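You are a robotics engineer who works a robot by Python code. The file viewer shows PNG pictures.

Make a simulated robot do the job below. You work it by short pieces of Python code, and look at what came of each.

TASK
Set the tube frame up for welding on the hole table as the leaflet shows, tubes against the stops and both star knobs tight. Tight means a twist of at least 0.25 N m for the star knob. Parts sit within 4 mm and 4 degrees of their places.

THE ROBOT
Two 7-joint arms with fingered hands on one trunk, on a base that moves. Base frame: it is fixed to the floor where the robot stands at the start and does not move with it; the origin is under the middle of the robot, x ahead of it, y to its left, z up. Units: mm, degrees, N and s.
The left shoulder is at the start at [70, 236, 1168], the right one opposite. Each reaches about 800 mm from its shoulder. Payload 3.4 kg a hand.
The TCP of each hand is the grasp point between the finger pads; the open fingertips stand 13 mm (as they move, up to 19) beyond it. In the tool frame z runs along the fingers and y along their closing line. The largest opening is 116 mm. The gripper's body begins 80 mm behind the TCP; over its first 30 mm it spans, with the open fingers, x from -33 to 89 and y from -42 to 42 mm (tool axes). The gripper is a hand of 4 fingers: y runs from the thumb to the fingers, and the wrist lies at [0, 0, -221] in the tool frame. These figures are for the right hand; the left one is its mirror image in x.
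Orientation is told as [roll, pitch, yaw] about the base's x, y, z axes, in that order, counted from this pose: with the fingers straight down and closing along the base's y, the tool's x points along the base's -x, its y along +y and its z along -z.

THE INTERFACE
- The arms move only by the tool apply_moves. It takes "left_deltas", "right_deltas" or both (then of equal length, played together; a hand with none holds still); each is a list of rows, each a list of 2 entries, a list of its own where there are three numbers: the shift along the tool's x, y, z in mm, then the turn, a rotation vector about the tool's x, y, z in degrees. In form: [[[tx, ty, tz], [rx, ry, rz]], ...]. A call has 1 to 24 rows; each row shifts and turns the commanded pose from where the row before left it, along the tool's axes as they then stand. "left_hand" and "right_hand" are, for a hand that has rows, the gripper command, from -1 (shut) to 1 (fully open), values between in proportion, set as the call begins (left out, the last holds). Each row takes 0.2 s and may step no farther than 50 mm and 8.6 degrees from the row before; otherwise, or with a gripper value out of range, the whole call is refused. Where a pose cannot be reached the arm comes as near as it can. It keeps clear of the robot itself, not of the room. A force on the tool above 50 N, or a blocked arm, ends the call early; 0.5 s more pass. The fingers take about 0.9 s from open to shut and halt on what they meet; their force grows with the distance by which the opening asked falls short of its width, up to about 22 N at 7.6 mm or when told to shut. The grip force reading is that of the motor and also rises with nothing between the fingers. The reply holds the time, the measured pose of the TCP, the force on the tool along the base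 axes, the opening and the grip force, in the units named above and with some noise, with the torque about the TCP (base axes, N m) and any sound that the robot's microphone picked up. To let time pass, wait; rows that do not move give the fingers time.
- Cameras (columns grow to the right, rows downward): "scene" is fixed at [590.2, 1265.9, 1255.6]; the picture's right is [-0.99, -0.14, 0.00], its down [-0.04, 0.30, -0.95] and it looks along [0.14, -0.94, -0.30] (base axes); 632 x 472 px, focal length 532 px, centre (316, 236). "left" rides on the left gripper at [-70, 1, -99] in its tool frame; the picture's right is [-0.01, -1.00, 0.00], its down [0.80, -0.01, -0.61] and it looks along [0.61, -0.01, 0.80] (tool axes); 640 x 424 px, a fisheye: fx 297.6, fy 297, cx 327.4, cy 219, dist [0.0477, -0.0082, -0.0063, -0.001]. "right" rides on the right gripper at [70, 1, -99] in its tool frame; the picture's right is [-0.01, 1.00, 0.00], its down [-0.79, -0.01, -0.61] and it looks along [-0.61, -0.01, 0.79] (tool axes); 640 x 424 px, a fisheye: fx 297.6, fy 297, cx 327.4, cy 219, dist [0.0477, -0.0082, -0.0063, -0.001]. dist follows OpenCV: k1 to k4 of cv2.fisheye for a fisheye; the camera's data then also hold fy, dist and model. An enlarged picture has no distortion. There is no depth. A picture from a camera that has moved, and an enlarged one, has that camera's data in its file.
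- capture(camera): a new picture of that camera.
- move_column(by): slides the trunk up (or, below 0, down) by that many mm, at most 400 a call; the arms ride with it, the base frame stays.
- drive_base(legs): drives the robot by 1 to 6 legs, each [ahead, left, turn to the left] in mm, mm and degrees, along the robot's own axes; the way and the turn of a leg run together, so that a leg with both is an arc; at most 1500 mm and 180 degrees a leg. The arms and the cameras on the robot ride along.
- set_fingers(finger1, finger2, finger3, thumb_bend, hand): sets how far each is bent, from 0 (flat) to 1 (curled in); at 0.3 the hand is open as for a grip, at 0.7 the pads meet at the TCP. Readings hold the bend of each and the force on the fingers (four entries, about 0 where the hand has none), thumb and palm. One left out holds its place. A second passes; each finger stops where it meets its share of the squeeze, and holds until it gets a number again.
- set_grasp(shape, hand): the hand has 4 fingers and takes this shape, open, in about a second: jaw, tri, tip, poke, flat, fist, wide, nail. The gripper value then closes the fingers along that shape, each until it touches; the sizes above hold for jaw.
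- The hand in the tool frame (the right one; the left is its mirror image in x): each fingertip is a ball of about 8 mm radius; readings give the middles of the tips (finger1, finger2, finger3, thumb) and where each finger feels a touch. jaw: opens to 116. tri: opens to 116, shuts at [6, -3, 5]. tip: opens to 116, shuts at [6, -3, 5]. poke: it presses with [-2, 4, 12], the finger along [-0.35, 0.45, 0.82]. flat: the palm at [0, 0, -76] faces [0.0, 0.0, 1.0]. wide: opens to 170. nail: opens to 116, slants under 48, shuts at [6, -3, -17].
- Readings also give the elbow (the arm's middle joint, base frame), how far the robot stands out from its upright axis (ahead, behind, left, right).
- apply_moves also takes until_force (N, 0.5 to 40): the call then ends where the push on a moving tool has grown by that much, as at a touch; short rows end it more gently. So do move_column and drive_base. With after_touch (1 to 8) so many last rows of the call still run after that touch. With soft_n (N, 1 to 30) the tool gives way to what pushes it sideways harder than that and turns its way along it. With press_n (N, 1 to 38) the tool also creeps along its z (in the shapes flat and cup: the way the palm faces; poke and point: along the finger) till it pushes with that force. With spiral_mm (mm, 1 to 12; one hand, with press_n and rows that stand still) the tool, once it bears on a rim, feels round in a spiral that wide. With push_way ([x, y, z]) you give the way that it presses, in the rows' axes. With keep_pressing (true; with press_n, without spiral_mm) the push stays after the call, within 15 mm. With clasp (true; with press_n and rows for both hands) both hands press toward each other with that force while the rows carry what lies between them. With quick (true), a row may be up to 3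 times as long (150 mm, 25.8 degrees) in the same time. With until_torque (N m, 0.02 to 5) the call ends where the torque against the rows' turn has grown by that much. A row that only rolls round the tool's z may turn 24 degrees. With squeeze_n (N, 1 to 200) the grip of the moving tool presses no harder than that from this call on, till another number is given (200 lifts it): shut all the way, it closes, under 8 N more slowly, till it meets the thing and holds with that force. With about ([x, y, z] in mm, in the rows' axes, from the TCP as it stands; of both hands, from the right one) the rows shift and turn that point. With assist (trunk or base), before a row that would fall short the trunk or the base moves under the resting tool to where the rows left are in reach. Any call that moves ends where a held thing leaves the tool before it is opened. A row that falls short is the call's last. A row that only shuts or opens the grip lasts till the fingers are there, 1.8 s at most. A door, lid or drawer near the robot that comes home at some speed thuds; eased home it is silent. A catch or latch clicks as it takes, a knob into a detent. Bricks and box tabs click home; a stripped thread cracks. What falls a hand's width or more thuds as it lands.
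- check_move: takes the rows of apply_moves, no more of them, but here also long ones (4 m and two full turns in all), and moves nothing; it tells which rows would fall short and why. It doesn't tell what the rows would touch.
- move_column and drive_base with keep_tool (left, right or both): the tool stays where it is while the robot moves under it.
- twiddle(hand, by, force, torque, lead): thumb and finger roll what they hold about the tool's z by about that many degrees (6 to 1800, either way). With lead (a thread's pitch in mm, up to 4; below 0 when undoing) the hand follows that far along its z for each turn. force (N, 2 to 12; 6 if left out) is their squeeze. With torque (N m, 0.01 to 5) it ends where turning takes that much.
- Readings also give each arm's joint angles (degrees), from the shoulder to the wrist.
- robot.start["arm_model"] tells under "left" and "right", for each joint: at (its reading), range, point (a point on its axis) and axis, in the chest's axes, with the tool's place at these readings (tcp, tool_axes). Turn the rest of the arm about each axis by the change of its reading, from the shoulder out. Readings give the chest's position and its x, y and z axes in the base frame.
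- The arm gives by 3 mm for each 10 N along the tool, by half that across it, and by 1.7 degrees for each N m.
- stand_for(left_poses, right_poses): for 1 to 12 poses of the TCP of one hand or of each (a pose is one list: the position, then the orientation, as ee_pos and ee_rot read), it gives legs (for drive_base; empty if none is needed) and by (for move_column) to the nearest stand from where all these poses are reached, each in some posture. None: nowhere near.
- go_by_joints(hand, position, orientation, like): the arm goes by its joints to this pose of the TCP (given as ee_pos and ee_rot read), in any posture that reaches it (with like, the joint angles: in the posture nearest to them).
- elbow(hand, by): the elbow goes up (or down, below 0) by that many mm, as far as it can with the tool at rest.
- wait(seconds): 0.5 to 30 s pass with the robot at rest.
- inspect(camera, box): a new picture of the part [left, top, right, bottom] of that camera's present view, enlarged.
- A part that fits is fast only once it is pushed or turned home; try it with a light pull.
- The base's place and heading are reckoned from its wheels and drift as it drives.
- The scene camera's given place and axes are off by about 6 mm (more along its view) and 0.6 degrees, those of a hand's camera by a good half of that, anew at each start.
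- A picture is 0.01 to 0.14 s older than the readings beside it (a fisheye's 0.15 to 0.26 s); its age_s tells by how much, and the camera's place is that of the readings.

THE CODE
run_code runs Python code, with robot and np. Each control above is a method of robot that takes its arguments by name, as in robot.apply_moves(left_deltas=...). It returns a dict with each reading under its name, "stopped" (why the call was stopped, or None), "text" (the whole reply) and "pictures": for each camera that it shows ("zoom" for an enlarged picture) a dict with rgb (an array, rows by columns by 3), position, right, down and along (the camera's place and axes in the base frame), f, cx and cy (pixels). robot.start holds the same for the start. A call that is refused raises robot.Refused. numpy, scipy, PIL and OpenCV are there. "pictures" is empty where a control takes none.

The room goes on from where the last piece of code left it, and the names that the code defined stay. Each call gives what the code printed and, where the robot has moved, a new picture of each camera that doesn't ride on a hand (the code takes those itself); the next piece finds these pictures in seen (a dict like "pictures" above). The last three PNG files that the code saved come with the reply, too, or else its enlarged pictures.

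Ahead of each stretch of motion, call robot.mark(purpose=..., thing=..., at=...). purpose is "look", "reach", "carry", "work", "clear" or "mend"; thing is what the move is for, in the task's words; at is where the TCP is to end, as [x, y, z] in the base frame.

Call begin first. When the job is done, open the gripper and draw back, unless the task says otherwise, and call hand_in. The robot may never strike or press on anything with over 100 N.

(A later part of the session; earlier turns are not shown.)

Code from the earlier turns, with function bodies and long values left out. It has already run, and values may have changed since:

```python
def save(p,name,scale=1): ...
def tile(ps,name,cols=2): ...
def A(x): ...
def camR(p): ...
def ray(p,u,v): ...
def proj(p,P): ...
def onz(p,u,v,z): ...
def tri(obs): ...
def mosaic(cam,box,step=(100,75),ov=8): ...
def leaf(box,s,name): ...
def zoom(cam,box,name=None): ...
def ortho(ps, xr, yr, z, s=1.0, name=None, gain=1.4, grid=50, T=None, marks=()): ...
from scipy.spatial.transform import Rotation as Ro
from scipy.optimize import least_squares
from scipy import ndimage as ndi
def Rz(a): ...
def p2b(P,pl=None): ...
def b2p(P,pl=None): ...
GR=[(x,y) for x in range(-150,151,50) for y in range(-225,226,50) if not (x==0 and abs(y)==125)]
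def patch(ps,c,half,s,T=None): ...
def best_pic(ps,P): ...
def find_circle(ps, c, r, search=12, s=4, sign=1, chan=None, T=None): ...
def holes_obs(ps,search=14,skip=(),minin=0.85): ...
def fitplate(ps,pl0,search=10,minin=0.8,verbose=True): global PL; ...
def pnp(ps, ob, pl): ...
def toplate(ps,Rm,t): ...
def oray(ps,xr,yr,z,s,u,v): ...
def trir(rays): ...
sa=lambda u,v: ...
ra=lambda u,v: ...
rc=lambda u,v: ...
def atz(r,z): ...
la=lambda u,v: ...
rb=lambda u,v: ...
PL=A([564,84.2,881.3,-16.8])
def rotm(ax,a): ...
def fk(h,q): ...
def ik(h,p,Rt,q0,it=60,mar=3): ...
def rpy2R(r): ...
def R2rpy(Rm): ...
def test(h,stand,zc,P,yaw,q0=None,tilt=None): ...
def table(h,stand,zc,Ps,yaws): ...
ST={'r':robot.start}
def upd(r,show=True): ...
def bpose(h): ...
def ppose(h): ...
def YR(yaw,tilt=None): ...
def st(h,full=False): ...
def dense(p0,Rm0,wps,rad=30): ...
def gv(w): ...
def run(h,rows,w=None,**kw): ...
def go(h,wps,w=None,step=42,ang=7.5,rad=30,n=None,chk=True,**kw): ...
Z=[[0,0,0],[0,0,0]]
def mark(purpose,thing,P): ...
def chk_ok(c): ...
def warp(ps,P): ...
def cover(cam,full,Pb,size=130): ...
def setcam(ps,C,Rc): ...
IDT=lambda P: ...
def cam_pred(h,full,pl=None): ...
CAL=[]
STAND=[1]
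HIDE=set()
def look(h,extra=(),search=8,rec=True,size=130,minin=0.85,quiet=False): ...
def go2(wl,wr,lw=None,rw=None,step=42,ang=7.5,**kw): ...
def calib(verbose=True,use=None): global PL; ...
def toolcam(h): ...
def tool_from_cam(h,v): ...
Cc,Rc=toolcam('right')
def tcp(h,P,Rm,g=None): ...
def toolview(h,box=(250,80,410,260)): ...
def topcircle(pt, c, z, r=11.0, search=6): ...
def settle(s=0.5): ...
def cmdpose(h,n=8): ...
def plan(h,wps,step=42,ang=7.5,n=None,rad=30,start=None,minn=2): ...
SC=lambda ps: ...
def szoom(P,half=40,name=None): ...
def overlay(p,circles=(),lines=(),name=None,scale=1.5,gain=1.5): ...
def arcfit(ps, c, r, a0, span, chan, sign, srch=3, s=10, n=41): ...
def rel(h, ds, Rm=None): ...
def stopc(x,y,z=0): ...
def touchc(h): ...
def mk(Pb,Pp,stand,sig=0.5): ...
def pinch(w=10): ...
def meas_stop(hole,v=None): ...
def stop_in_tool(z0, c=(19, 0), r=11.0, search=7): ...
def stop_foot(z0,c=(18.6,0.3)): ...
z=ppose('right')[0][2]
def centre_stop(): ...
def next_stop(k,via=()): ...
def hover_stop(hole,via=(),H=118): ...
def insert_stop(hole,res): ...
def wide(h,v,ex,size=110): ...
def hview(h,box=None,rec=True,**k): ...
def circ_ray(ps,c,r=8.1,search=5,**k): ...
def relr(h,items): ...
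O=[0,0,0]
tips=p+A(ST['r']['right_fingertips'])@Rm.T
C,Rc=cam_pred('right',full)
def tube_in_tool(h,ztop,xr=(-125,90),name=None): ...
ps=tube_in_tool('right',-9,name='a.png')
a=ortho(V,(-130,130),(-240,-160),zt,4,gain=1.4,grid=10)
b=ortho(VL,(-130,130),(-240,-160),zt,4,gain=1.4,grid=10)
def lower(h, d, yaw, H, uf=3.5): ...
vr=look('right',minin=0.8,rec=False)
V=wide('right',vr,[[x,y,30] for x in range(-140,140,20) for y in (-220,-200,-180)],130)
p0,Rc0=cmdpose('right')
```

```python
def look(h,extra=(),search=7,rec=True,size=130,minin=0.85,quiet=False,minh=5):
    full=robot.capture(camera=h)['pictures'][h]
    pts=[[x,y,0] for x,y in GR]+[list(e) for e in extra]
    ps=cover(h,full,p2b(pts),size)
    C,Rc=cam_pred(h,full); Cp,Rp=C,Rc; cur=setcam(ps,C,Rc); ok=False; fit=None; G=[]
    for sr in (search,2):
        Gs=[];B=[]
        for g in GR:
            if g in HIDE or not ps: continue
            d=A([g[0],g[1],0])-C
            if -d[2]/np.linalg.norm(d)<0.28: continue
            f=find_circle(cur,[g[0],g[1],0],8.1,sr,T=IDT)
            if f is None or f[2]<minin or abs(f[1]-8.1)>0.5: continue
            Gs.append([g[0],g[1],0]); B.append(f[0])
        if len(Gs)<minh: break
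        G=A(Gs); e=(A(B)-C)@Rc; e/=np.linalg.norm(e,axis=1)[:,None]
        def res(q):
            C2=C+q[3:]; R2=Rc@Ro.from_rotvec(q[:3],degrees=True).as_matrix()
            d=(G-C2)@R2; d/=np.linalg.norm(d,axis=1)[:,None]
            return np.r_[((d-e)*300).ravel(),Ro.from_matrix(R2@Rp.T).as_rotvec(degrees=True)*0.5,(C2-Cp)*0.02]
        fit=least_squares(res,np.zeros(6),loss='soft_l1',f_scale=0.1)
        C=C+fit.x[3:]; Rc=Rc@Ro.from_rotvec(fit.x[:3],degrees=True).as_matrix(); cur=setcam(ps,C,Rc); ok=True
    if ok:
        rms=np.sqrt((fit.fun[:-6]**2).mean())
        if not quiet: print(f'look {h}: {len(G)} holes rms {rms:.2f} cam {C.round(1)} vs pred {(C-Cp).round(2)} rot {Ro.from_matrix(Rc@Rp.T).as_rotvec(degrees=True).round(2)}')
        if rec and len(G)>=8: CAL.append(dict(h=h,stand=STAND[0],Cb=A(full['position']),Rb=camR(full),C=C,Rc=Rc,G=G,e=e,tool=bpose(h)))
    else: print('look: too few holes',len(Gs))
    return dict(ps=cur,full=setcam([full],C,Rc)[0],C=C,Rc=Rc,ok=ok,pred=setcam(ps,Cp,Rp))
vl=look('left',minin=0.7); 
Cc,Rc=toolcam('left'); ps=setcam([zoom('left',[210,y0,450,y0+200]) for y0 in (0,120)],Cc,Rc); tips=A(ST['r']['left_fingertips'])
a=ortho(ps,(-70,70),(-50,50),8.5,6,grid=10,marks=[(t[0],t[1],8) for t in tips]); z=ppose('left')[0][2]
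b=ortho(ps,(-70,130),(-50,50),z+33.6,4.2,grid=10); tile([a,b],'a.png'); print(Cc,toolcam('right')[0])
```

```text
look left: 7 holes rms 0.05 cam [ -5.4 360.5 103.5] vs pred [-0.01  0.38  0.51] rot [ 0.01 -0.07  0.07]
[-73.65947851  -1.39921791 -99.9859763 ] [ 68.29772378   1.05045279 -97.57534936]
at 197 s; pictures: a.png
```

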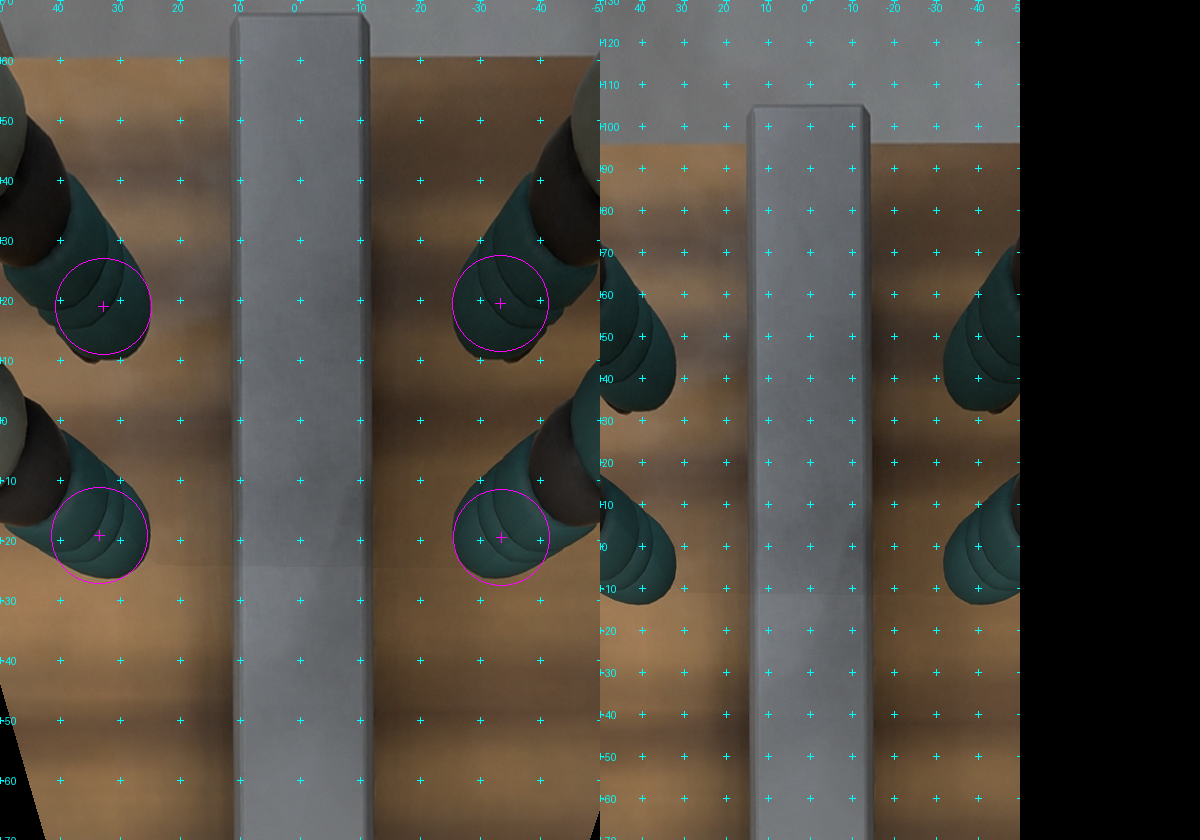

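```python
run('left',rel('left',[[1,0,-10],[0.8,0,-16],[0,0,-13],[0,0,-6.8]])); st('left')
run('left',[Z],w=0); st('left'); print(ST['r']['left_touch']); zp=ppose('left')[0][2]
assert min(np.array(ST['r']['left_finger forces'])[[0,1,2,4]])>8
mark('carry','second short tube',[1.6,2,21])
p0,Rc0=cmdpose('left',14); RT=YR(0)
go('left',[(p0+[0,0,70],Rc0,30),(p0+[5,-30,145],RT,50),([-2,15,103],RT,25),([-2,5,66],RT)],step=34)
settle(1.0); st('left')
vl=look('left')
p,Rm=tool_from_cam('left',vl); zt=p[2]+(-33.6-zp); print(p,R2rpy(Rm),zt)
VL=wide('left',vl,[[x,y,zt] for x in range(-140,140,20) for y in (-20,0,20)],130)
ortho(VL,(-130,100),(-45,45),zt,4,'a.png',gain=1.4,grid=10); szoom([0,0,40],60,'b.png');
```

```text
t=198.4 left: plate pos [-78.2 361.5 -38.9] rpy [0.1 0.1 0.1] F [-0.4  0.2  0.3] T [0.   0.03 0.03] w 49.3 g 0.0 ff [0.1, 0.0, 0.0, 0.0, 0.1, 0.0] q [89, 75, -108, 104, -95, 72, -77]
t=200.4 left: plate pos [-78.1 361.5 -39.4] rpy [0.1 0.1 0.1] F [-0.4 -0.7 -0.1] T [ 0.03 -0.   -0.04] w 25.0 g 21.8 ff [21.1, 20.3, 19.9, 0.1, 22.1, 0.0] q [89, 75, -108, 104, -95, 72, -77]
[[-18.8, 15.0, 4.4], [19.1, 15.9, 3.9], [18.5, -14.1, 3.7], [-19.2, -14.5, 3.0]]
t=205.0 left: plate pos [-1.7  6.6 64.8] rpy [0.1 0.1 0.1] F [-0.5  0.3 -4.2] T [-0.01  0.02 -0.01] w 24.3 g 22.1 ff [21.4, 20.4, 19.9, 0.0, 21.7, 0.1] q [100, 22, -99, 106, -83, 82, -24]
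t=206.0 left: plate pos [-1.6  6.8 64.8] rpy [0.1 0.1 0.1] F [ 0.2  0.4 -4.7] T [-0.01 -0.    0.  ] w 24.3 g 22.2 ff [21.5, 20.3, 19.8, 0.0, 21.9, 0.0] q [100, 22, -99, 106, -83, 82, -24]
look left: 16 holes rms 0.05 cam [ 71.7   4.3 164.5] vs pred [-1.14 -0.29 -0.  ] rot [-0.01 -0.09 -0.01]
[-2.11740126  6.10259322 64.70511049] [0.14660964 0.03844675 0.08768074] 70.51504432315798
at 206 s; pictures: scene, a.png, b.png
```

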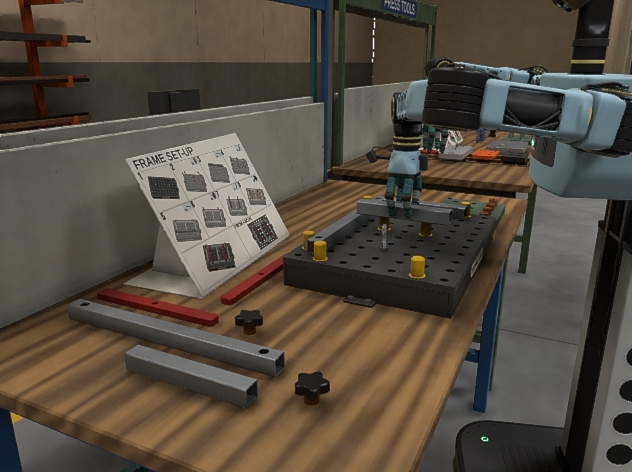

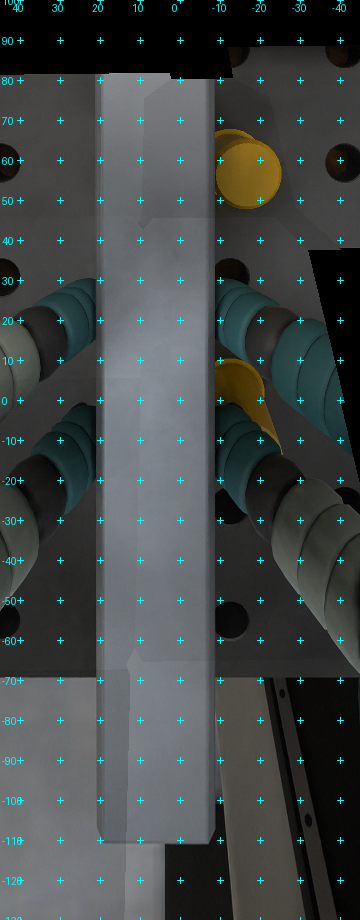

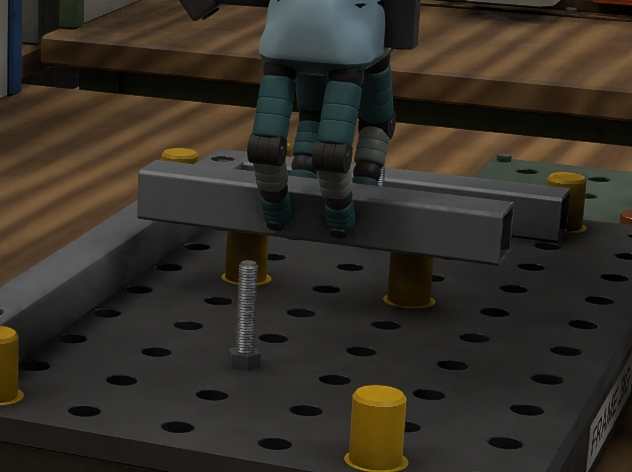

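```python
lower('left',[0.6,-1.2],0,41); settle(); st('left')
def show_short(h,yc,name='a.png'):
    v=look(h,minin=0.8,rec=False)
    V=wide(h,v,[[x,y,30] for x in range(-140,140,20) for y in (yc-20,yc,yc+20)],130)
    ortho(V,(-130,90),(yc-50,yc+50),30,4,name,gain=1.4,grid=10); return v,V
v,V=show_short('left',0)
def edge(ps,P0,P1,dirn,srch=4,chan=(.33,.33,.33),n=30):
    # strongest edge across dirn near the segment P0-P1
    ds=np.arange(-srch,srch,0.1); P=np.linspace(A(P0),A(P1),n)[:,None,:]+A(dirn)*ds[None,:,None]
    g=(warp(ps,P).astype(float)@A(chan)).mean(0); G=np.abs(ndi.gaussian_filter1d(g,2,order=1)); G[:5]=0;G[-5:]=0
    return ds[G.argmax()],G.max()
print('near end',-108+edge(V,[-108,-3,30],[-108,13,30],[1,0,0],6)[0])
```

```text
STOPPED: stopped in row 16 (left hand): the force on the tool changed by as much as was asked; the commanded pose now lies on the row's line, as far along as the tool got
t=210.5 left: plate pos [-3.5  5.2 25.1] rpy [0.  0.3 0.1] F [-0.  -0.5 -3.5] T [ 0.02 -0.    0.02] w 24.6 g 22.2 ff [21.6, 20.3, 20.4, 0.1, 21.5, 0.1] q [96, 21, -102, 105, -88, 79, -23]
look left: 18 holes rms 0.05 cam [ 70.9   2.1 123. ] vs pred [ 0.03 -0.34 -0.79] rot [ 0.1  -0.04 -0.09]
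near end -110.4
at 210 s; pictures: scene, a.png
```

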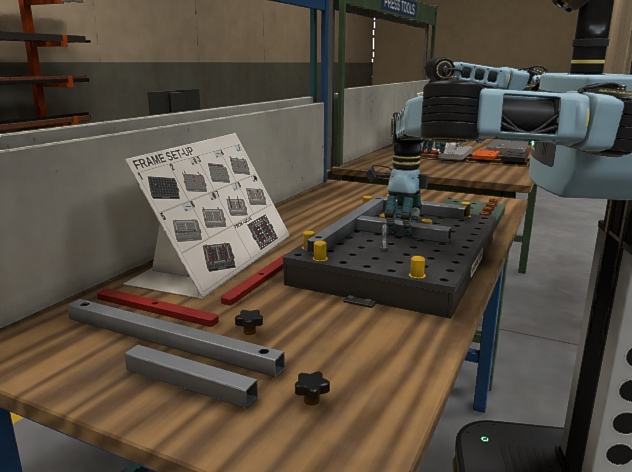

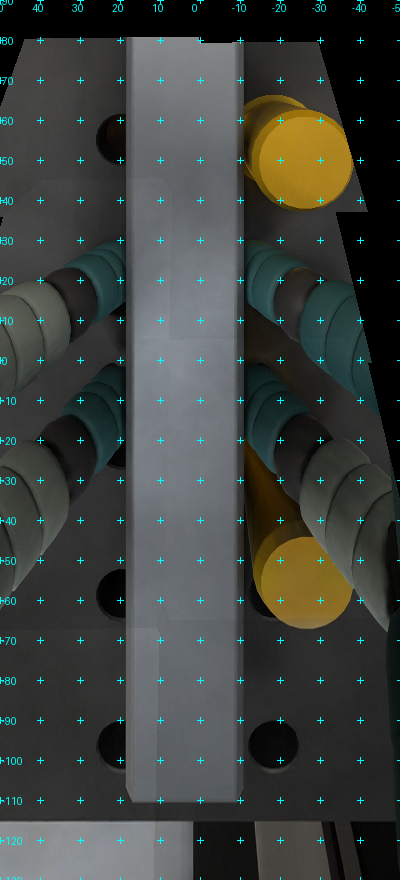

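```python
mark('work','middle tube against the stops',[2,2,24])
r=run('left',rel('left',[[2,-0.8,-0.1],[2,-0.9,-0.3],[1.6,-0.8,-0.4],[1.0,-0.5,-0.4],[0.8,-0.4,-0.2],O,O])); st('left')
settle(); st('left'); v,V=show_short('left',0); print('near end',-106+edge(V,[-106,-5,30],[-106,10,30],[1,0,0],6)[0])
```

```text
t=212.0 left: plate pos [ 3.2  2.5 23.5] rpy [0.1 0.3 0.2] F [-6.5  3.1  1.4] T [0.01 0.01 0.02] w 24.6 g 22.2 ff [22.8, 21.3, 19.9, 0.0, 21.1, 0.0] q [95, 20, -102, 103, -87, 79, -24]
t=212.5 left: plate pos [ 3.2  2.5 23.5] rpy [0.1 0.3 0.2] F [-6.5  3.3  1.1] T [ 0.02 -0.    0.04] w 24.6 g 21.8 ff [22.8, 21.5, 19.8, 0.0, 21.0, 0.1] q [95, 20, -102, 103, -87, 79, -24]
look left: 18 holes rms 0.06 cam [7.650e+01 1.000e-01 1.227e+02] vs pred [-0.61 -0.5  -1.42] rot [-0.01  0.02 -0.03]
near end -105.30000000000003
at 213 s; pictures: scene, a.png
```

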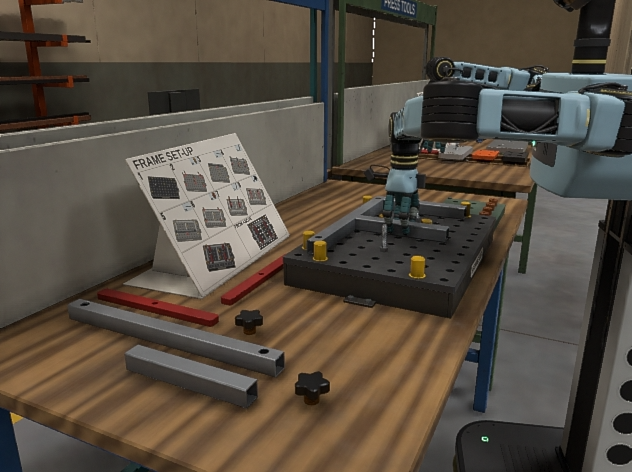

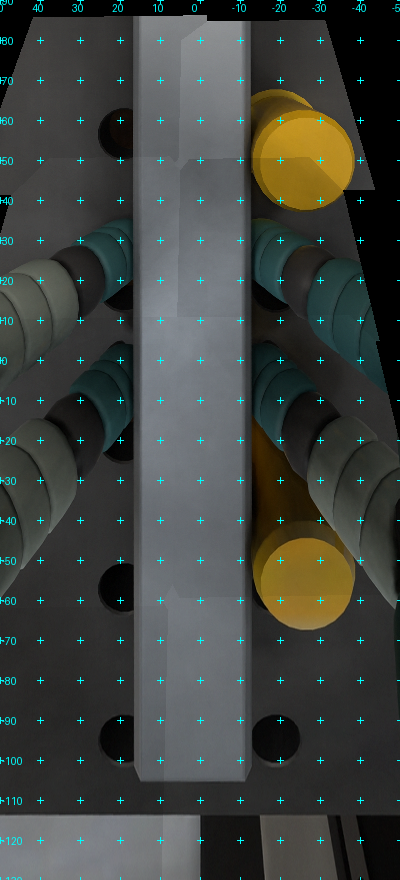

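```python
mark('clear','middle tube',[2,2,110]); run('left',[Z],w=48)
calib()
sC=(-389,139,-9.8)
table('left',sC,1168,[(121.8,616.6,-42),(121.8,616.6,100),(1.6,198,22),(183,537.6,-42),(183,537.6,100),(-120,-47,22),(-120,-47,100)],(0,90))
table('right',sC,1168,[(-150,-346,-16),(-150,-514,-16),(-150,-346,90),(104,185,50),(104,-185,50),(-139,185,50),(-139,-185,50),(-139,-185,100)],(180,))
c0=b2p([*ST['r']['robot x, y, heading'][:2],0]); hd=ST['r']['robot x, y, heading'][2]-PL[3]; print(c0,hd)
```

```text
PL [565.23  86.12 881.25 -16.52] HE L [ 0.07  0.08 -0.01  2.02 -2.48 -3.28] R [ 0.12 -0.13  0.22  0.18  1.52  2.47]
   right [ 233. -366.  203.] [0.4  1.04 0.13] [ 0.01  0.02 -0.01]
   left [ 97. 304. 351.] [ 0.27 -0.61  0.99] [0.04 0.02 0.  ]
   right [119. -68. 162.] [ 0.05  0.5  -0.65] [-0.06  0.01  0.05]
   left [ 98. 305. 350.] [0.04 0.19 0.1 ] [-0.02 -0.02 -0.02]
   right [  61. -200.  160.] [-0.17 -0.53 -0.3 ] [-0.18  0.06  0.03]
   left [ 97. 304. 351.] [ 0.36 -0.08 -0.77] [ 0.01  0.01 -0.  ]
   right [  63. -195.  118.] [-0.2  -0.21  0.09] [-0.01 -0.06 -0.07]
   left [ 72.   4. 164.] [-0.97 -0.07  0.45] [-0.01 -0.05  0.  ]
(121.8, 616.6, -42)  | y0 e0 [75, 82, -93, 77, -88, 73, -85] | y90 e0 [77, 82, -95, 77, -88, 72, 5]
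(121.8, 616.6, 100)  | y0 e0 [95, 85, -89, 81, -90, 96, -85] | y90 e0 [97, 85, -91, 81, -90, 95, 5]
(1.6, 198, 22)  | y0 e0 [82, 46, -91, 123, -98, 88, -3] | y90 e0 [87, 46, -96, 123, -96, 85, 87]
(183, 537.6, -42)  | y0 e0 [75, 67, -89, 70, -91, 76, -77] | y90 e0 [76, 67, -90, 70, -91, 76, 13]
(183, 537.6, 100)  | y0 e0 [93, 70, -88, 74, -90, 95, -76] | y90 e0 [95, 70, -90, 74, -89, 94, 14]
(-120, -47, 22)  | y0 e0 [89, -9, -97, 93, -91, 83, 23] | y90 e0 [95, -10, -101, 93, -86, 78, 112]
(-120, -47, 100)  | y0 e0 [99, -9, -90, 94, -81, 88, 22] | y90 e0 [107, -9, -96, 94, -74, 81, 111]
(-150, -346, -16)  | y180 e0 [71, 103, -90, 123, -96, 73, -80]
(-150, -514, -16)  | y180 e0 [75, 97, -92, 85, -87, 74, -112]
(-150, -346, 90)  | y180 e0 [85, 106, -81, 125, -87, 93, -81]
(104, 185, 50)  | y180 e0 [86, -16, -88, 50, -94, 90, -34]
(104, -185, 50)  | y180 e0 [84, 44, -84, 83, -95, 91, -61]
(-139, 185, 50)  | y180 e0 [84, -2, -90, 113, -95, 93, 15]
(-139, -185, 50)  | y180 e9 [76, 87, -80, 141, -92, 89, -46]
(-139, -185, 100)  | y180 e8 [82, 87, -73, 141, -82, 96, -45]
[-380.68270321 -125.04689851 -881.2460478 ] 16.82292024192634
at 215 s; pictures: scene
```

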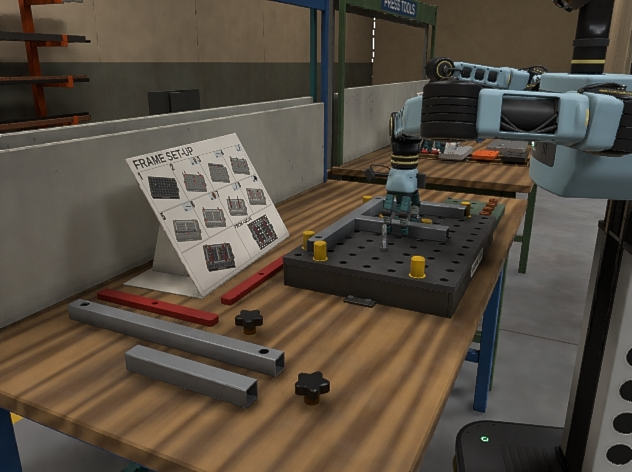

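```python
mark('reach','third short tube',[121.8,616.6,-42])
p0,Rc0=cmdpose('left')
go('left',[(p0+[0,0,50],Rc0,10),(p0+[0,0,95],Rc0,40),([-56.5,496,105],YR(21.8))])
r=upd(robot.drive_base(legs=[[0,288,-21.8]])); settle(1.0); STAND[0]=3
print(b2p([*ST['r']['robot x, y, heading'][:2],0]),ST['r']['robot x, y, heading'][2]-PL[3])
vr=look('right',search=12); vl=look('left',search=12); calib()
st('right'); st('left')
save(vr['full'],'a.png',1.3); save(vl['full'],'b.png',1.3)
```

```text
t=218.9 left: plate pos [-59.5 498.1 105.3] rpy [ 0.1  0.  22. ] F [0.1 0.2 0.3] T [-0.02 -0.01  0.  ] w 47.6 g 0.1 ff [0.1, 0.0, 0.1, 0.0, 0.0, 0.0] q [103, 71, -99, 73, -87, 94, -83]
[-413.61989224  162.14509578 -881.2460478 ] -4.17707975807366
look right: 15 holes rms 0.02 cam [ -64.1 -295.4  237.7] vs pred [-0.1  -3.1  -0.28] rot [-0.06 -0.   -0.38]
look: too few holes 3
PL [564.44  90.02 881.53 -16.14] HE L [ 0.07  0.08 -0.01  2.02 -2.48 -3.28] R [ 0.12 -0.13  0.22  0.18  1.52  2.47]
   left [ 97. 304. 351.] [ 0.27 -0.61  0.99] [0.04 0.02 0.  ]
   right [119. -68. 162.] [ 0.05  0.5  -0.65] [-0.06  0.    0.05]
   left [ 98. 305. 350.] [0.04 0.19 0.1 ] [-0.02 -0.02 -0.02]
   right [  61. -200.  160.] [-0.17 -0.53 -0.3 ] [-0.17  0.06  0.03]
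   left [ 97. 304. 351.] [ 0.35 -0.08 -0.77] [ 0.01  0.01 -0.  ]
   right [  63. -195.  118.] [-0.2  -0.21  0.09] [-0.01 -0.06 -0.07]
   left [ 72.   4. 164.] [-0.97 -0.07  0.45] [-0.01 -0.05  0.  ]
   right [ -64. -295.  238.] [ 0. -0. -0.] [-0.05 -0.   -0.  ]
t=222.4 right: plate pos [-129.4 -299.9  138.8] rpy [ 1.000e-01  4.000e-01 -1.755e+02] F [-0.3 -0.5 -0.5] T [ 0.04  0.05 -0.03] w 47.0 g 0.0 ff [0.0, 0.0, 0.1, 0.0, 0.1, 0.0] q [73, 107, -61, 124, -79, 98, -80]
t=222.4 left: plate pos [115.3 622.5 104.7] rpy [-0.   0.1  0.7] F [-0.2 -0.8  0.1] T [-0.    0.04  0.01] w 47.6 g 0.1 ff [0.0, 0.0, 0.0, 0.1, 0.1, 0.0] q [103, 71, -99, 73, -87, 94, -83]
at 222 s; pictures: scene, a.png, b.png
```

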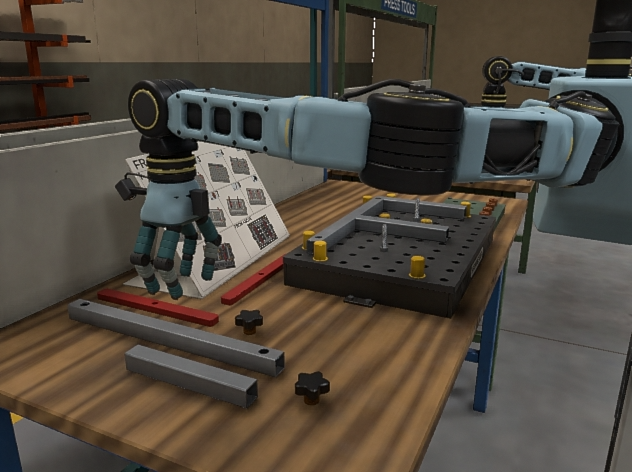

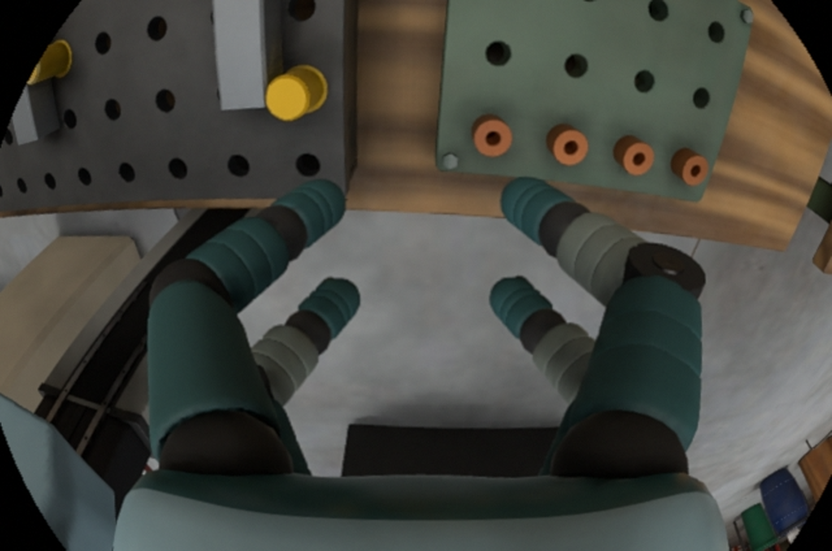

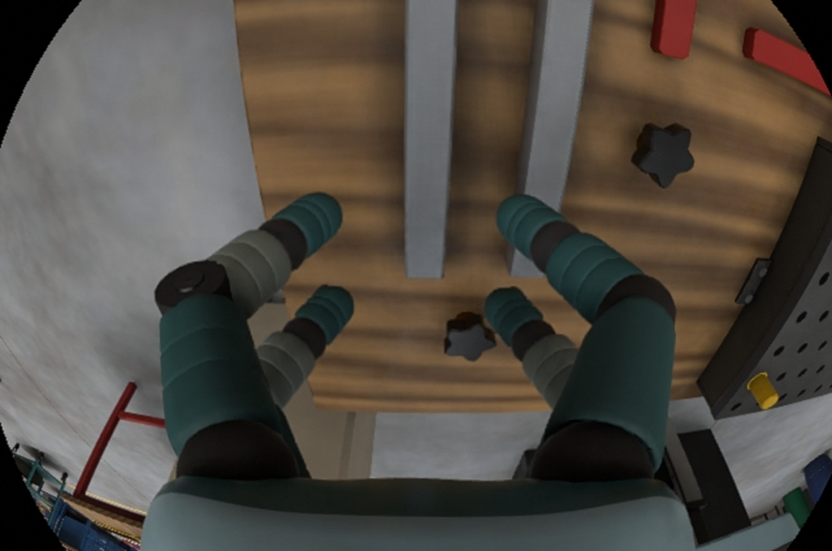

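```python
def pview(h,ex,size=120):
    full=robot.capture(camera=h)['pictures'][h]; C,Rc=cam_pred(h,full)
    return setcam(cover(h,full,p2b(ex),size),C,Rc)
V4=pview('left',[[x,y,-34] for x in range(-100,240,25) for y in range(400,660,25)])
ortho(V4,(-100,240),(400,660),-33.6,3,'a.png',gain=1.6,grid=20,marks=[(15.6,616.6),(45,537.4),(126,448.5),(-54.5,576)])
a=szoom([-54.5,576,-45],28); b=szoom([126,448.5,-45],22)
tile([np.clip(a['rgb']*2.5,0,255).astype('uint8'),np.clip(b['rgb']*2.5,0,255).astype('uint8')],'b.png')
```

```text
at 222 s; pictures: a.png, b.png
```

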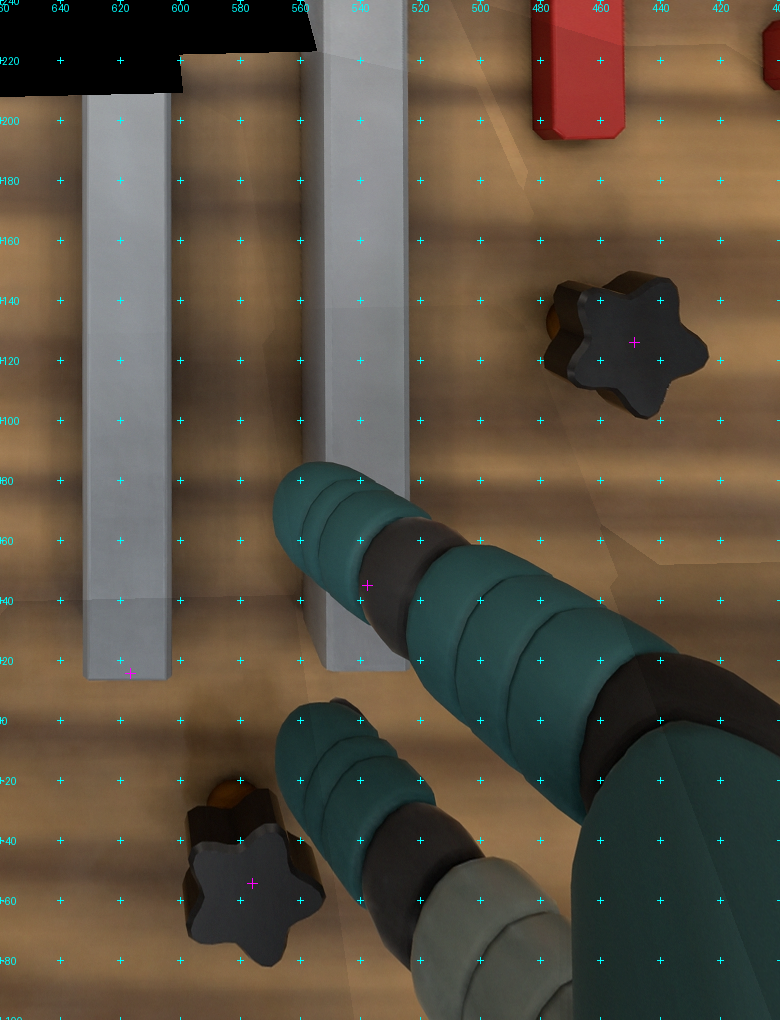

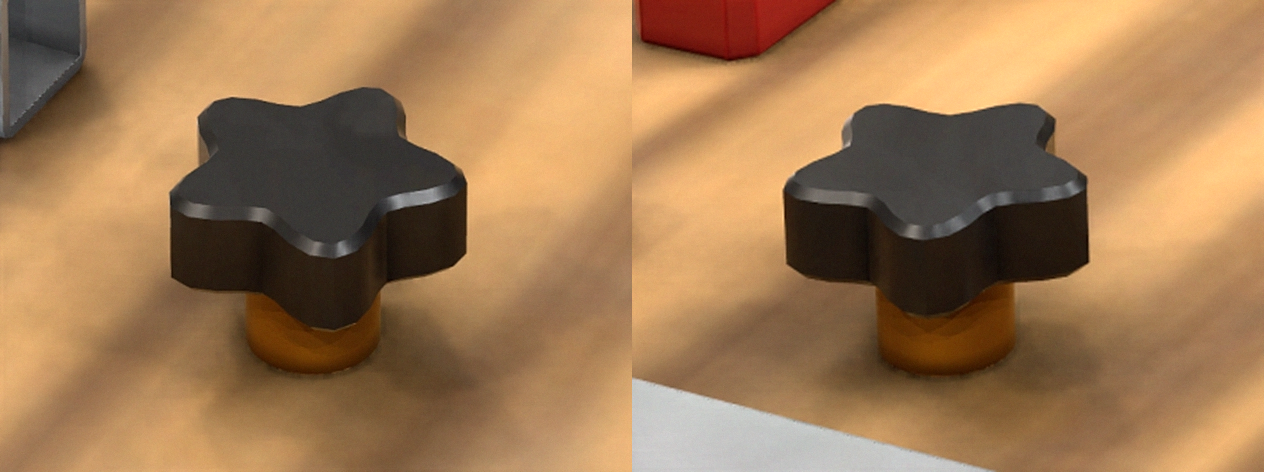

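```python
RT=YR(0)
go('left',[([121,617.6,20],RT,20),([121,617.6,-42],RT)],step=30)
settle(); ps=tube_in_tool('left',-8,xr=(-90,125),name='b.png')
z=ppose('left')[0][2]; e1=edge(ps,[-60,14.6,z+33.6],[-35,14.6,z+33.6],[0,1,0],5)[0]; e2=edge(ps,[-60,-14.6,z+33.6],[-35,-14.6,z+33.6],[0,1,0],5)[0]; print('edges',e1,e2)
assert abs(e1+e2)/2<3.5
run('left',[Z],w=0); st('left'); print(ST['r']['left_touch']); zp=ppose('left')[0][2]
assert min(np.array(ST['r']['left_finger forces'])[[0,1,2,4]])>8
mark('carry','third short tube',[1.6,198,21])
p0,Rc0=cmdpose('left',14)
go('left',[(p0+[0,0,70],Rc0,30),(p0+[-10,-30,135],RT,50),([-1,200,95],RT,22),([-1,194,65],RT)],step=34)
settle(1.0); st('left')
vl=look('left')
p,Rm=tool_from_cam('left',vl); zt=p[2]+(-33.6-zp); print(p,R2rpy(Rm),zt)
VL=wide('left',vl,[[x,y,zt] for x in range(-140,140,20) for y in (175,195,215)],130)
ortho(VL,(-130,100),(150,240),zt,4,'a.png',gain=1.4,grid=10); szoom([0,195,40],70,'c.png');
```

```text
t=225.0 left: plate pos [119.9 618.1 -40.7] rpy [0.1 0.2 0.2] F [-0.4 -0.3 -0.3] T [-0.    0.01  0.02] w 47.6 g 0.0 ff [0.0, 0.0, 0.1, 0.0, 0.1, 0.0] q [85, 67, -102, 68, -86, 73, -84]
edges -1.2000000000000135 -1.7000000000000117
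t=226.9 left: plate pos [119.8 617.6 -41. ] rpy [0.1 0.2 0.1] F [-1.3 -0.3 -0.2] T [ 0.03  0.04 -0.02] w 25.8 g 22.8 ff [18.9, 18.8, 17.9, 0.1, 20.7, 0.0] q [85, 67, -102, 68, -86, 73, -84]
[[-18.6, 13.3, 4.6], [19.1, 14.2, 4.8], [18.1, -15.6, 4.0], [-19.0, -15.8, 3.3]]
t=231.8 left: plate pos [ -1.5 192.8  64.8] rpy [ 0.2  0.1 -0.3] F [-0.3  1.8 -3.9] T [-0.01 -0.    0.02] w 25.7 g 21.7 ff [20.4, 20.8, 20.1, 0.1, 21.0, 0.1] q [98, 32, -98, 111, -85, 84, -8]
t=232.8 left: plate pos [ -1.5 193.1  64.8] rpy [ 0.2  0.1 -0.3] F [ 0.7  0.5 -4.2] T [-0.01 -0.01 -0.02] w 25.7 g 22.0 ff [20.3, 20.8, 20.2, 0.0, 20.9, 0.0] q [98, 32, -98, 111, -85, 84, -8]
look left: 11 holes rms 0.05 cam [ 73.1 192.3 164.7] vs pred [0.34 0.36 1.76] rot [ 0.04  0.01 -0.09]
[ -0.88863448 194.15173244  64.97935214] [ 0.26292282  0.01570473 -0.41728483] 72.40979550734286
at 233 s; pictures: scene, b.png, a.png, c.png
```

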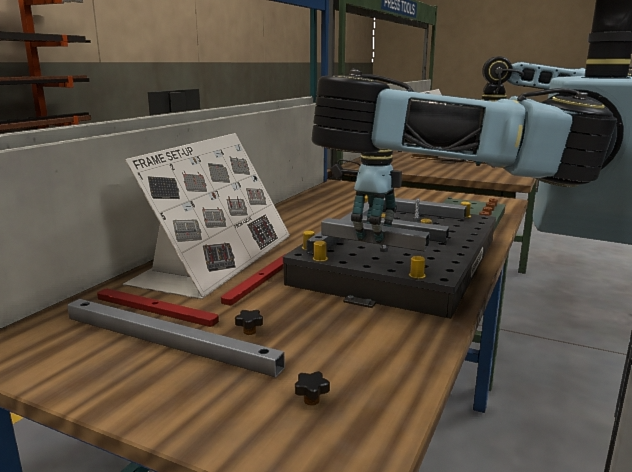

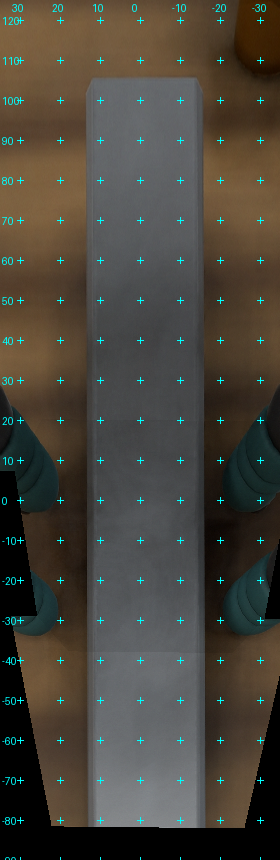

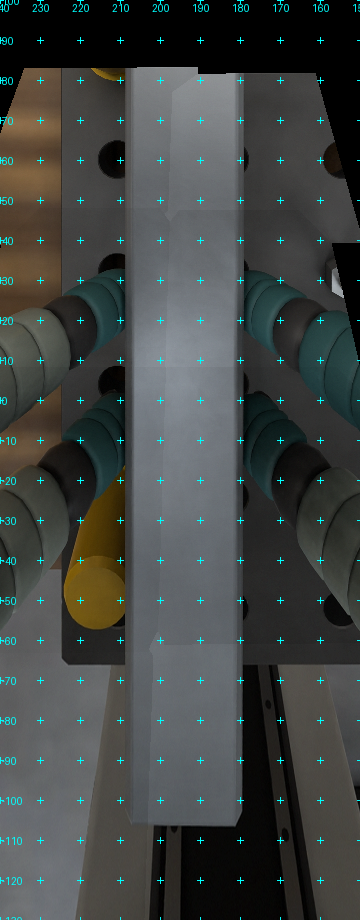

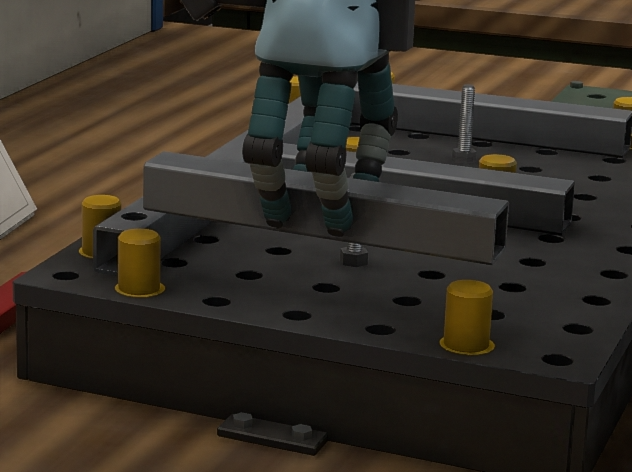

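```python
lower('left',[-2.2,0.6],0,42.4); settle(); st('left')
v,V=show_short('left',198); xe=-108+edge(V,[-108,188,30],[-108,202,30],[1,0,0],6)[0]
ys=[(195+s*14.6+edge(V,[x0,195+s*14.6,30],[x0+25,195+s*14.6,30],[0,1,0],4)[0]) for x0 in (45,-90) for s in (-1,1)]; print('near end',xe,ys)
```

```text
STOPPED: stopped in row 16 (left hand): the force on the tool changed by as much as was asked; the commanded pose now lies on the row's line, as far along as the tool got
t=237.1 left: plate pos [ -3.7 196.4  21.8] rpy [ 0.2  0.2 -0.3] F [ 0.2 -0.  -4.4] T [ 0.    0.02 -0.01] w 25.8 g 21.6 ff [20.2, 21.5, 21.4, 0.0, 20.3, 0.0] q [94, 32, -101, 111, -90, 80, -7]
look left: 10 holes rms 0.12 cam [ 70.4 193.8 122.2] vs pred [-0.05  1.03  0.92] rot [ 0.03  0.04 -0.06]
near end -110.4 [np.float64(180.3), np.float64(209.8), np.float64(180.8), np.float64(210.2)]
at 237 s; pictures: scene, a.png
```

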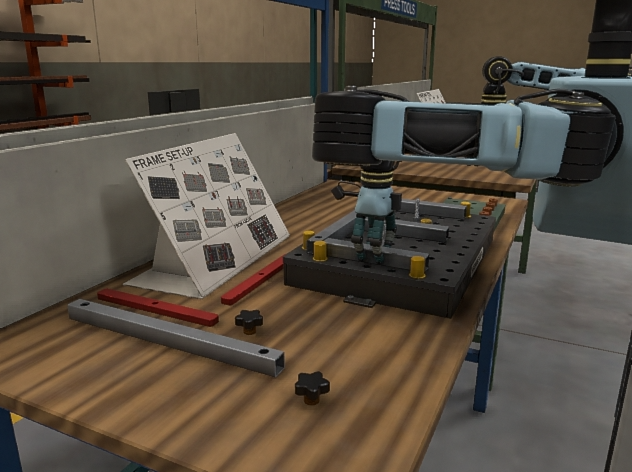

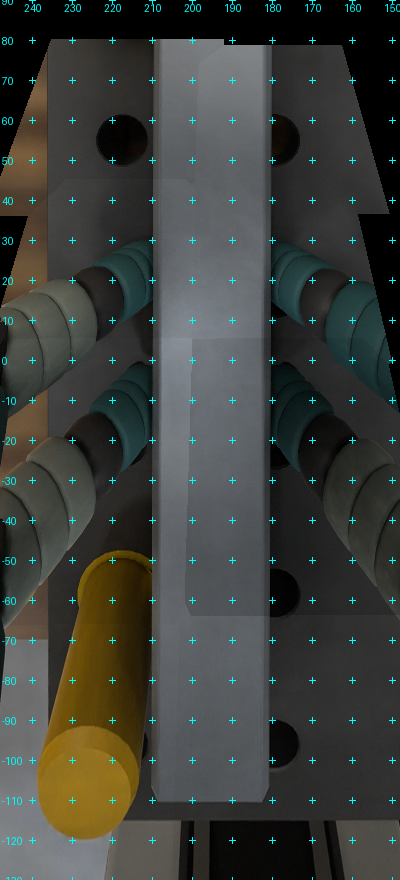

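```python
mark('work','third short tube against the stops',[2,199,21])
r=run('left',relr('left',[([1.8,1.1,-0.1],[0,0,.15]),([1.8,1.2,-0.3],O),([1.5,1.1,-0.4],O),([1.0,0.7,-0.4],O),([0.8,0.5,-0.2],O),(O,O),(O,O)])); st('left')
settle(); st('left'); v,V=show_short('left',198); xe=-106+edge(V,[-106,190,30],[-106,205,30],[1,0,0],6)[0]
ys=[(198+s*14.6+edge(V,[x0,198+s*14.6,30],[x0+25,198+s*14.6,30],[0,1,0],3)[0]) for x0 in (45,-90) for s in (-1,1)]; print('near end',xe,ys)
```

```text
t=238.6 left: plate pos [  0.9 199.   23. ] rpy [ 0.1  0.2 -0.3] F [-4.4 -3.5 -3.2] T [0.01 0.05 0.09] w 25.8 g 21.8 ff [19.7, 20.4, 23.1, 0.0, 21.0, 0.0] q [94, 33, -101, 110, -90, 80, -8]
t=239.1 left: plate pos [  0.9 199.1  23. ] rpy [ 0.1  0.2 -0.3] F [-5.2 -5.  -2.5] T [-0.01  0.06  0.04] w 25.8 g 21.6 ff [19.6, 20.4, 23.2, 0.0, 21.2, 0.0] q [94, 33, -101, 110, -90, 80, -8]
look left: 9 holes rms 0.04 cam [ 75.8 197.2 122.4] vs pred [-0.29  0.41  1.45] rot [ 0.16 -0.04 -0.17]
near end -106.10000000000002 [np.float64(183.60000000000002), np.float64(213.2), np.float64(183.60000000000002), np.float64(213.1)]
at 239 s; pictures: scene, a.png
```

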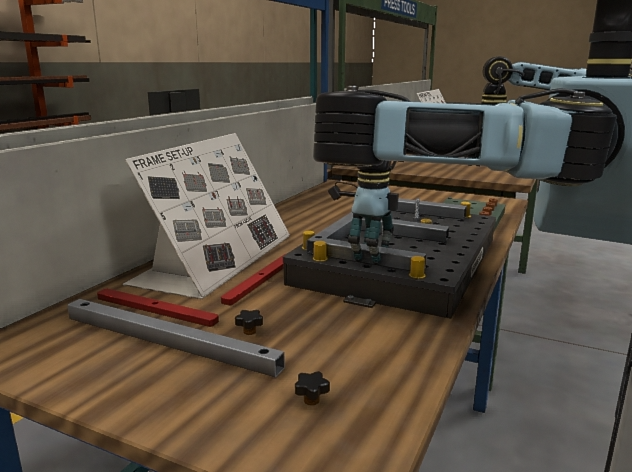

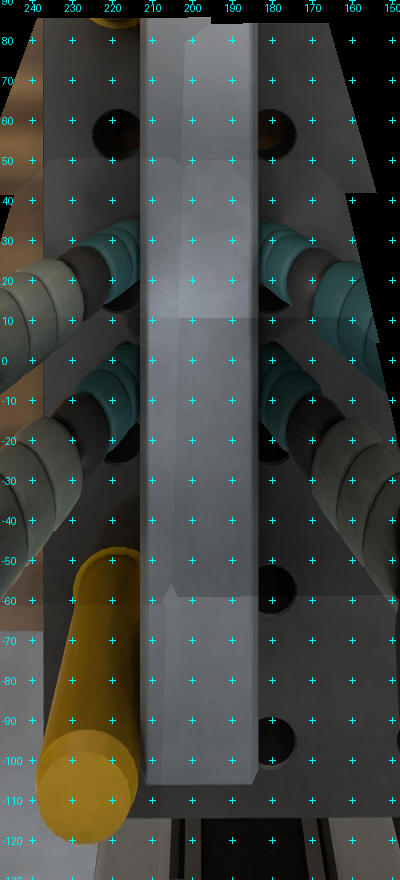

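```python
mark('clear','third short tube',[1,198,100]); run('left',[Z],w=48)
Gb=p2b([181.6,538.6,-41]); calib(); G=b2p(Gb); print(G)
mark('reach','second long tube',G)
p0,Rc0=cmdpose('left',14)
go('left',[(p0+[0,0,65],RT,35),([G[0]-10,G[1]-10,92],RT,45),([G[0],G[1],15],RT)],step=36)
settle(0.7); z=ppose('left')[0][2]; ps=tube_in_tool('left',z+33.6,xr=(-90,190),name='a.png')
print([round(s*14.6+edge(ps,[x0,s*14.6,z+33.6],[x0+25,s*14.6,z+33.6],[0,1,0],5)[0],2) for x0 in (-65,80) for s in (-1,1)],circ_ray(ps,[138,0,z+33.6],search=8)[1])
```

```text
PL [564.21  89.92 880.66 -16.12] HE L [ 0.07  0.07 -0.01  1.94 -2.41 -3.43] R [ 0.12 -0.13  0.22  0.21  1.46  2.6 ]
   right [119. -68. 162.] [ 0.07  0.5  -0.52] [-0.06  0.    0.04]
   left [ 98. 305. 350.] [ 0.04  0.15 -0.07] [-0.02 -0.02 -0.01]
   right [  61. -200.  160.] [-0.17 -0.46 -0.17] [-0.18  0.06  0.02]
   left [ 97. 304. 351.] [ 0.36 -0.12 -0.95] [0.   0.   0.01]
   right [  63. -195.  118.] [-0.2  -0.14  0.22] [-0.01 -0.06 -0.07]
   left [ 72.   4. 164.] [-1.01 -0.1   0.28] [-0.01 -0.06  0.01]
   right [ -64. -295.  238.] [-0.02 -0.16 -0.73] [-0.05 -0.    0.03]
   left [ 73. 192. 165.] [0.02 0.16 0.73] [ 0.03  0.01 -0.04]
[182.05320234 538.67240105 -40.12539204]
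t=245.2 left: plate pos [183.  540.3  15.5] rpy [ 0.2  0.1 -0.3] F [-0.1 -1.  -0.1] T [ 0.01 -0.02  0.02] w 48.0 g 0.1 ff [0.0, 0.1, 0.1, 0.0, 0.0, 0.1] q [88, 53, -97, 61, -87, 82, -78]
[np.float64(-14.1), np.float64(14.8), np.float64(-16.2), np.float64(13.5)] (array([139.48545641,  -1.81033082,  51.0441646 ]), np.float64(8.241306152419401), np.float64(1.0))
at 246 s; pictures: scene, a.png
```

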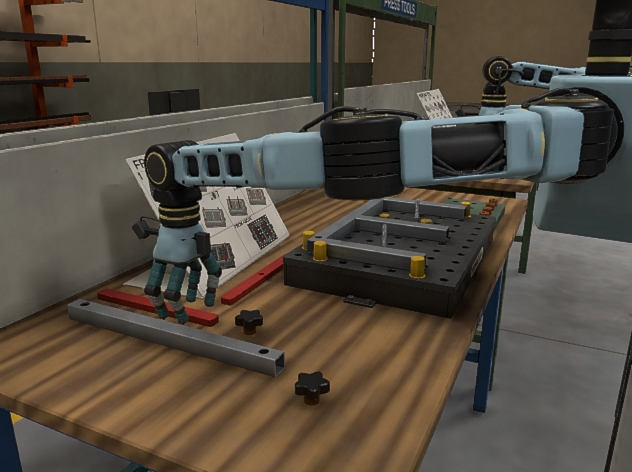

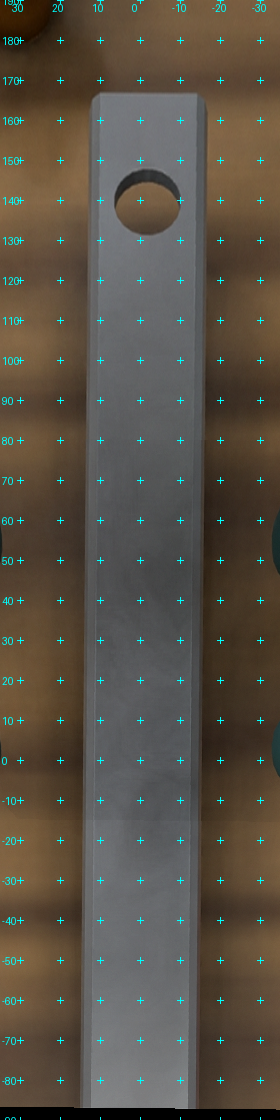

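```python
z=ppose('left')[0][2]; H=z+41.5
run('left',relr('left',[([-1.2,-0.2,-H*.22],[0,0,.35]),([-1.0,-0.1,-H*.38],[0,0,.3]),([0,0,-H*.28],O),([0,0,-H*.12],O)])); settle(); st('left')
run('left',[Z],w=0); settle(); st('left'); print(ST['r']['left_touch']); zp=ppose('left')[0][2]; PK=ppose('left')
assert min(np.array(ST['r']['left_finger forces'])[[0,1,2,4]])>12
mark('carry','second long tube',[-120,-48,22])
p0,Rc0=cmdpose('left',14)
go('left',[(p0+[0,0,60],Rc0,20),(p0+[-25,0,135],Rc0)],step=24)
settle(0.7); st('left',True)
z=szoom([205,538,80],150); overlay(z,[],[((-7,538.6,zz),(417,538.6,zz)) for zz in (ppose('left')[0][2]-zp-33.6,)],'a.png',scale=1.8);
```

```text
t=247.7 left: plate pos [179.9 538.9 -44.9] rpy [0.2 0.2 0.5] F [-0.8 -0.6  0.2] T [ 0.02  0.01 -0.01] w 48.0 g 0.1 ff [0.0, 0.1, 0.0, 0.0, 0.0, 0.0] q [81, 51, -97, 57, -87, 75, -79]
t=249.7 left: plate pos [180.8 537.9 -44.6] rpy [0.2 0.2 0.5] F [-1.  -1.5  0.6] T [ 0.04  0.04 -0.04] w 26.1 g 22.3 ff [19.6, 19.5, 19.3, 0.0, 21.2, 0.0] q [81, 50, -97, 57, -87, 75, -79]
[[-18.7, 14.5, 4.0], [19.5, 13.9, 4.6], [19.2, -16.3, 3.8], [-18.5, -15.3, 4.4]]
t=251.9 left: plate pos [155.3 538.3  89.4] rpy [0.3 0.8 0.5] F [-0.1  0.2 -7.9] T [ 0.01  0.44 -0.03] w 26.0 g 21.8 ff [18.9, 21.5, 20.9, 0.1, 19.5, 0.0] q [98, 60, -97, 72, -86, 92, -73]
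t=252.6 left: plate pos [154.7 538.6  89.4] rpy [0.  0.5 0.5] F [-0.7  1.  -8.5] T [-0.01  0.42  0.01] w 26.0 g 22.1 ff [18.8, 21.5, 20.9, 0.1, 19.3, 0.1] q [98, 60, -97, 72, -86, 92, -73]
  tips [[-19.1, 18.9, 3.8], [18.9, 18.8, 4.2], [19.4, -20.6, 4.3], [-18.7, -21.0, 4.7]] bend [0.62, 0.63, 0.61, 0.61] chest [216.7, 355.1, 1165.6]
at 253 s; pictures: scene, a.png
```

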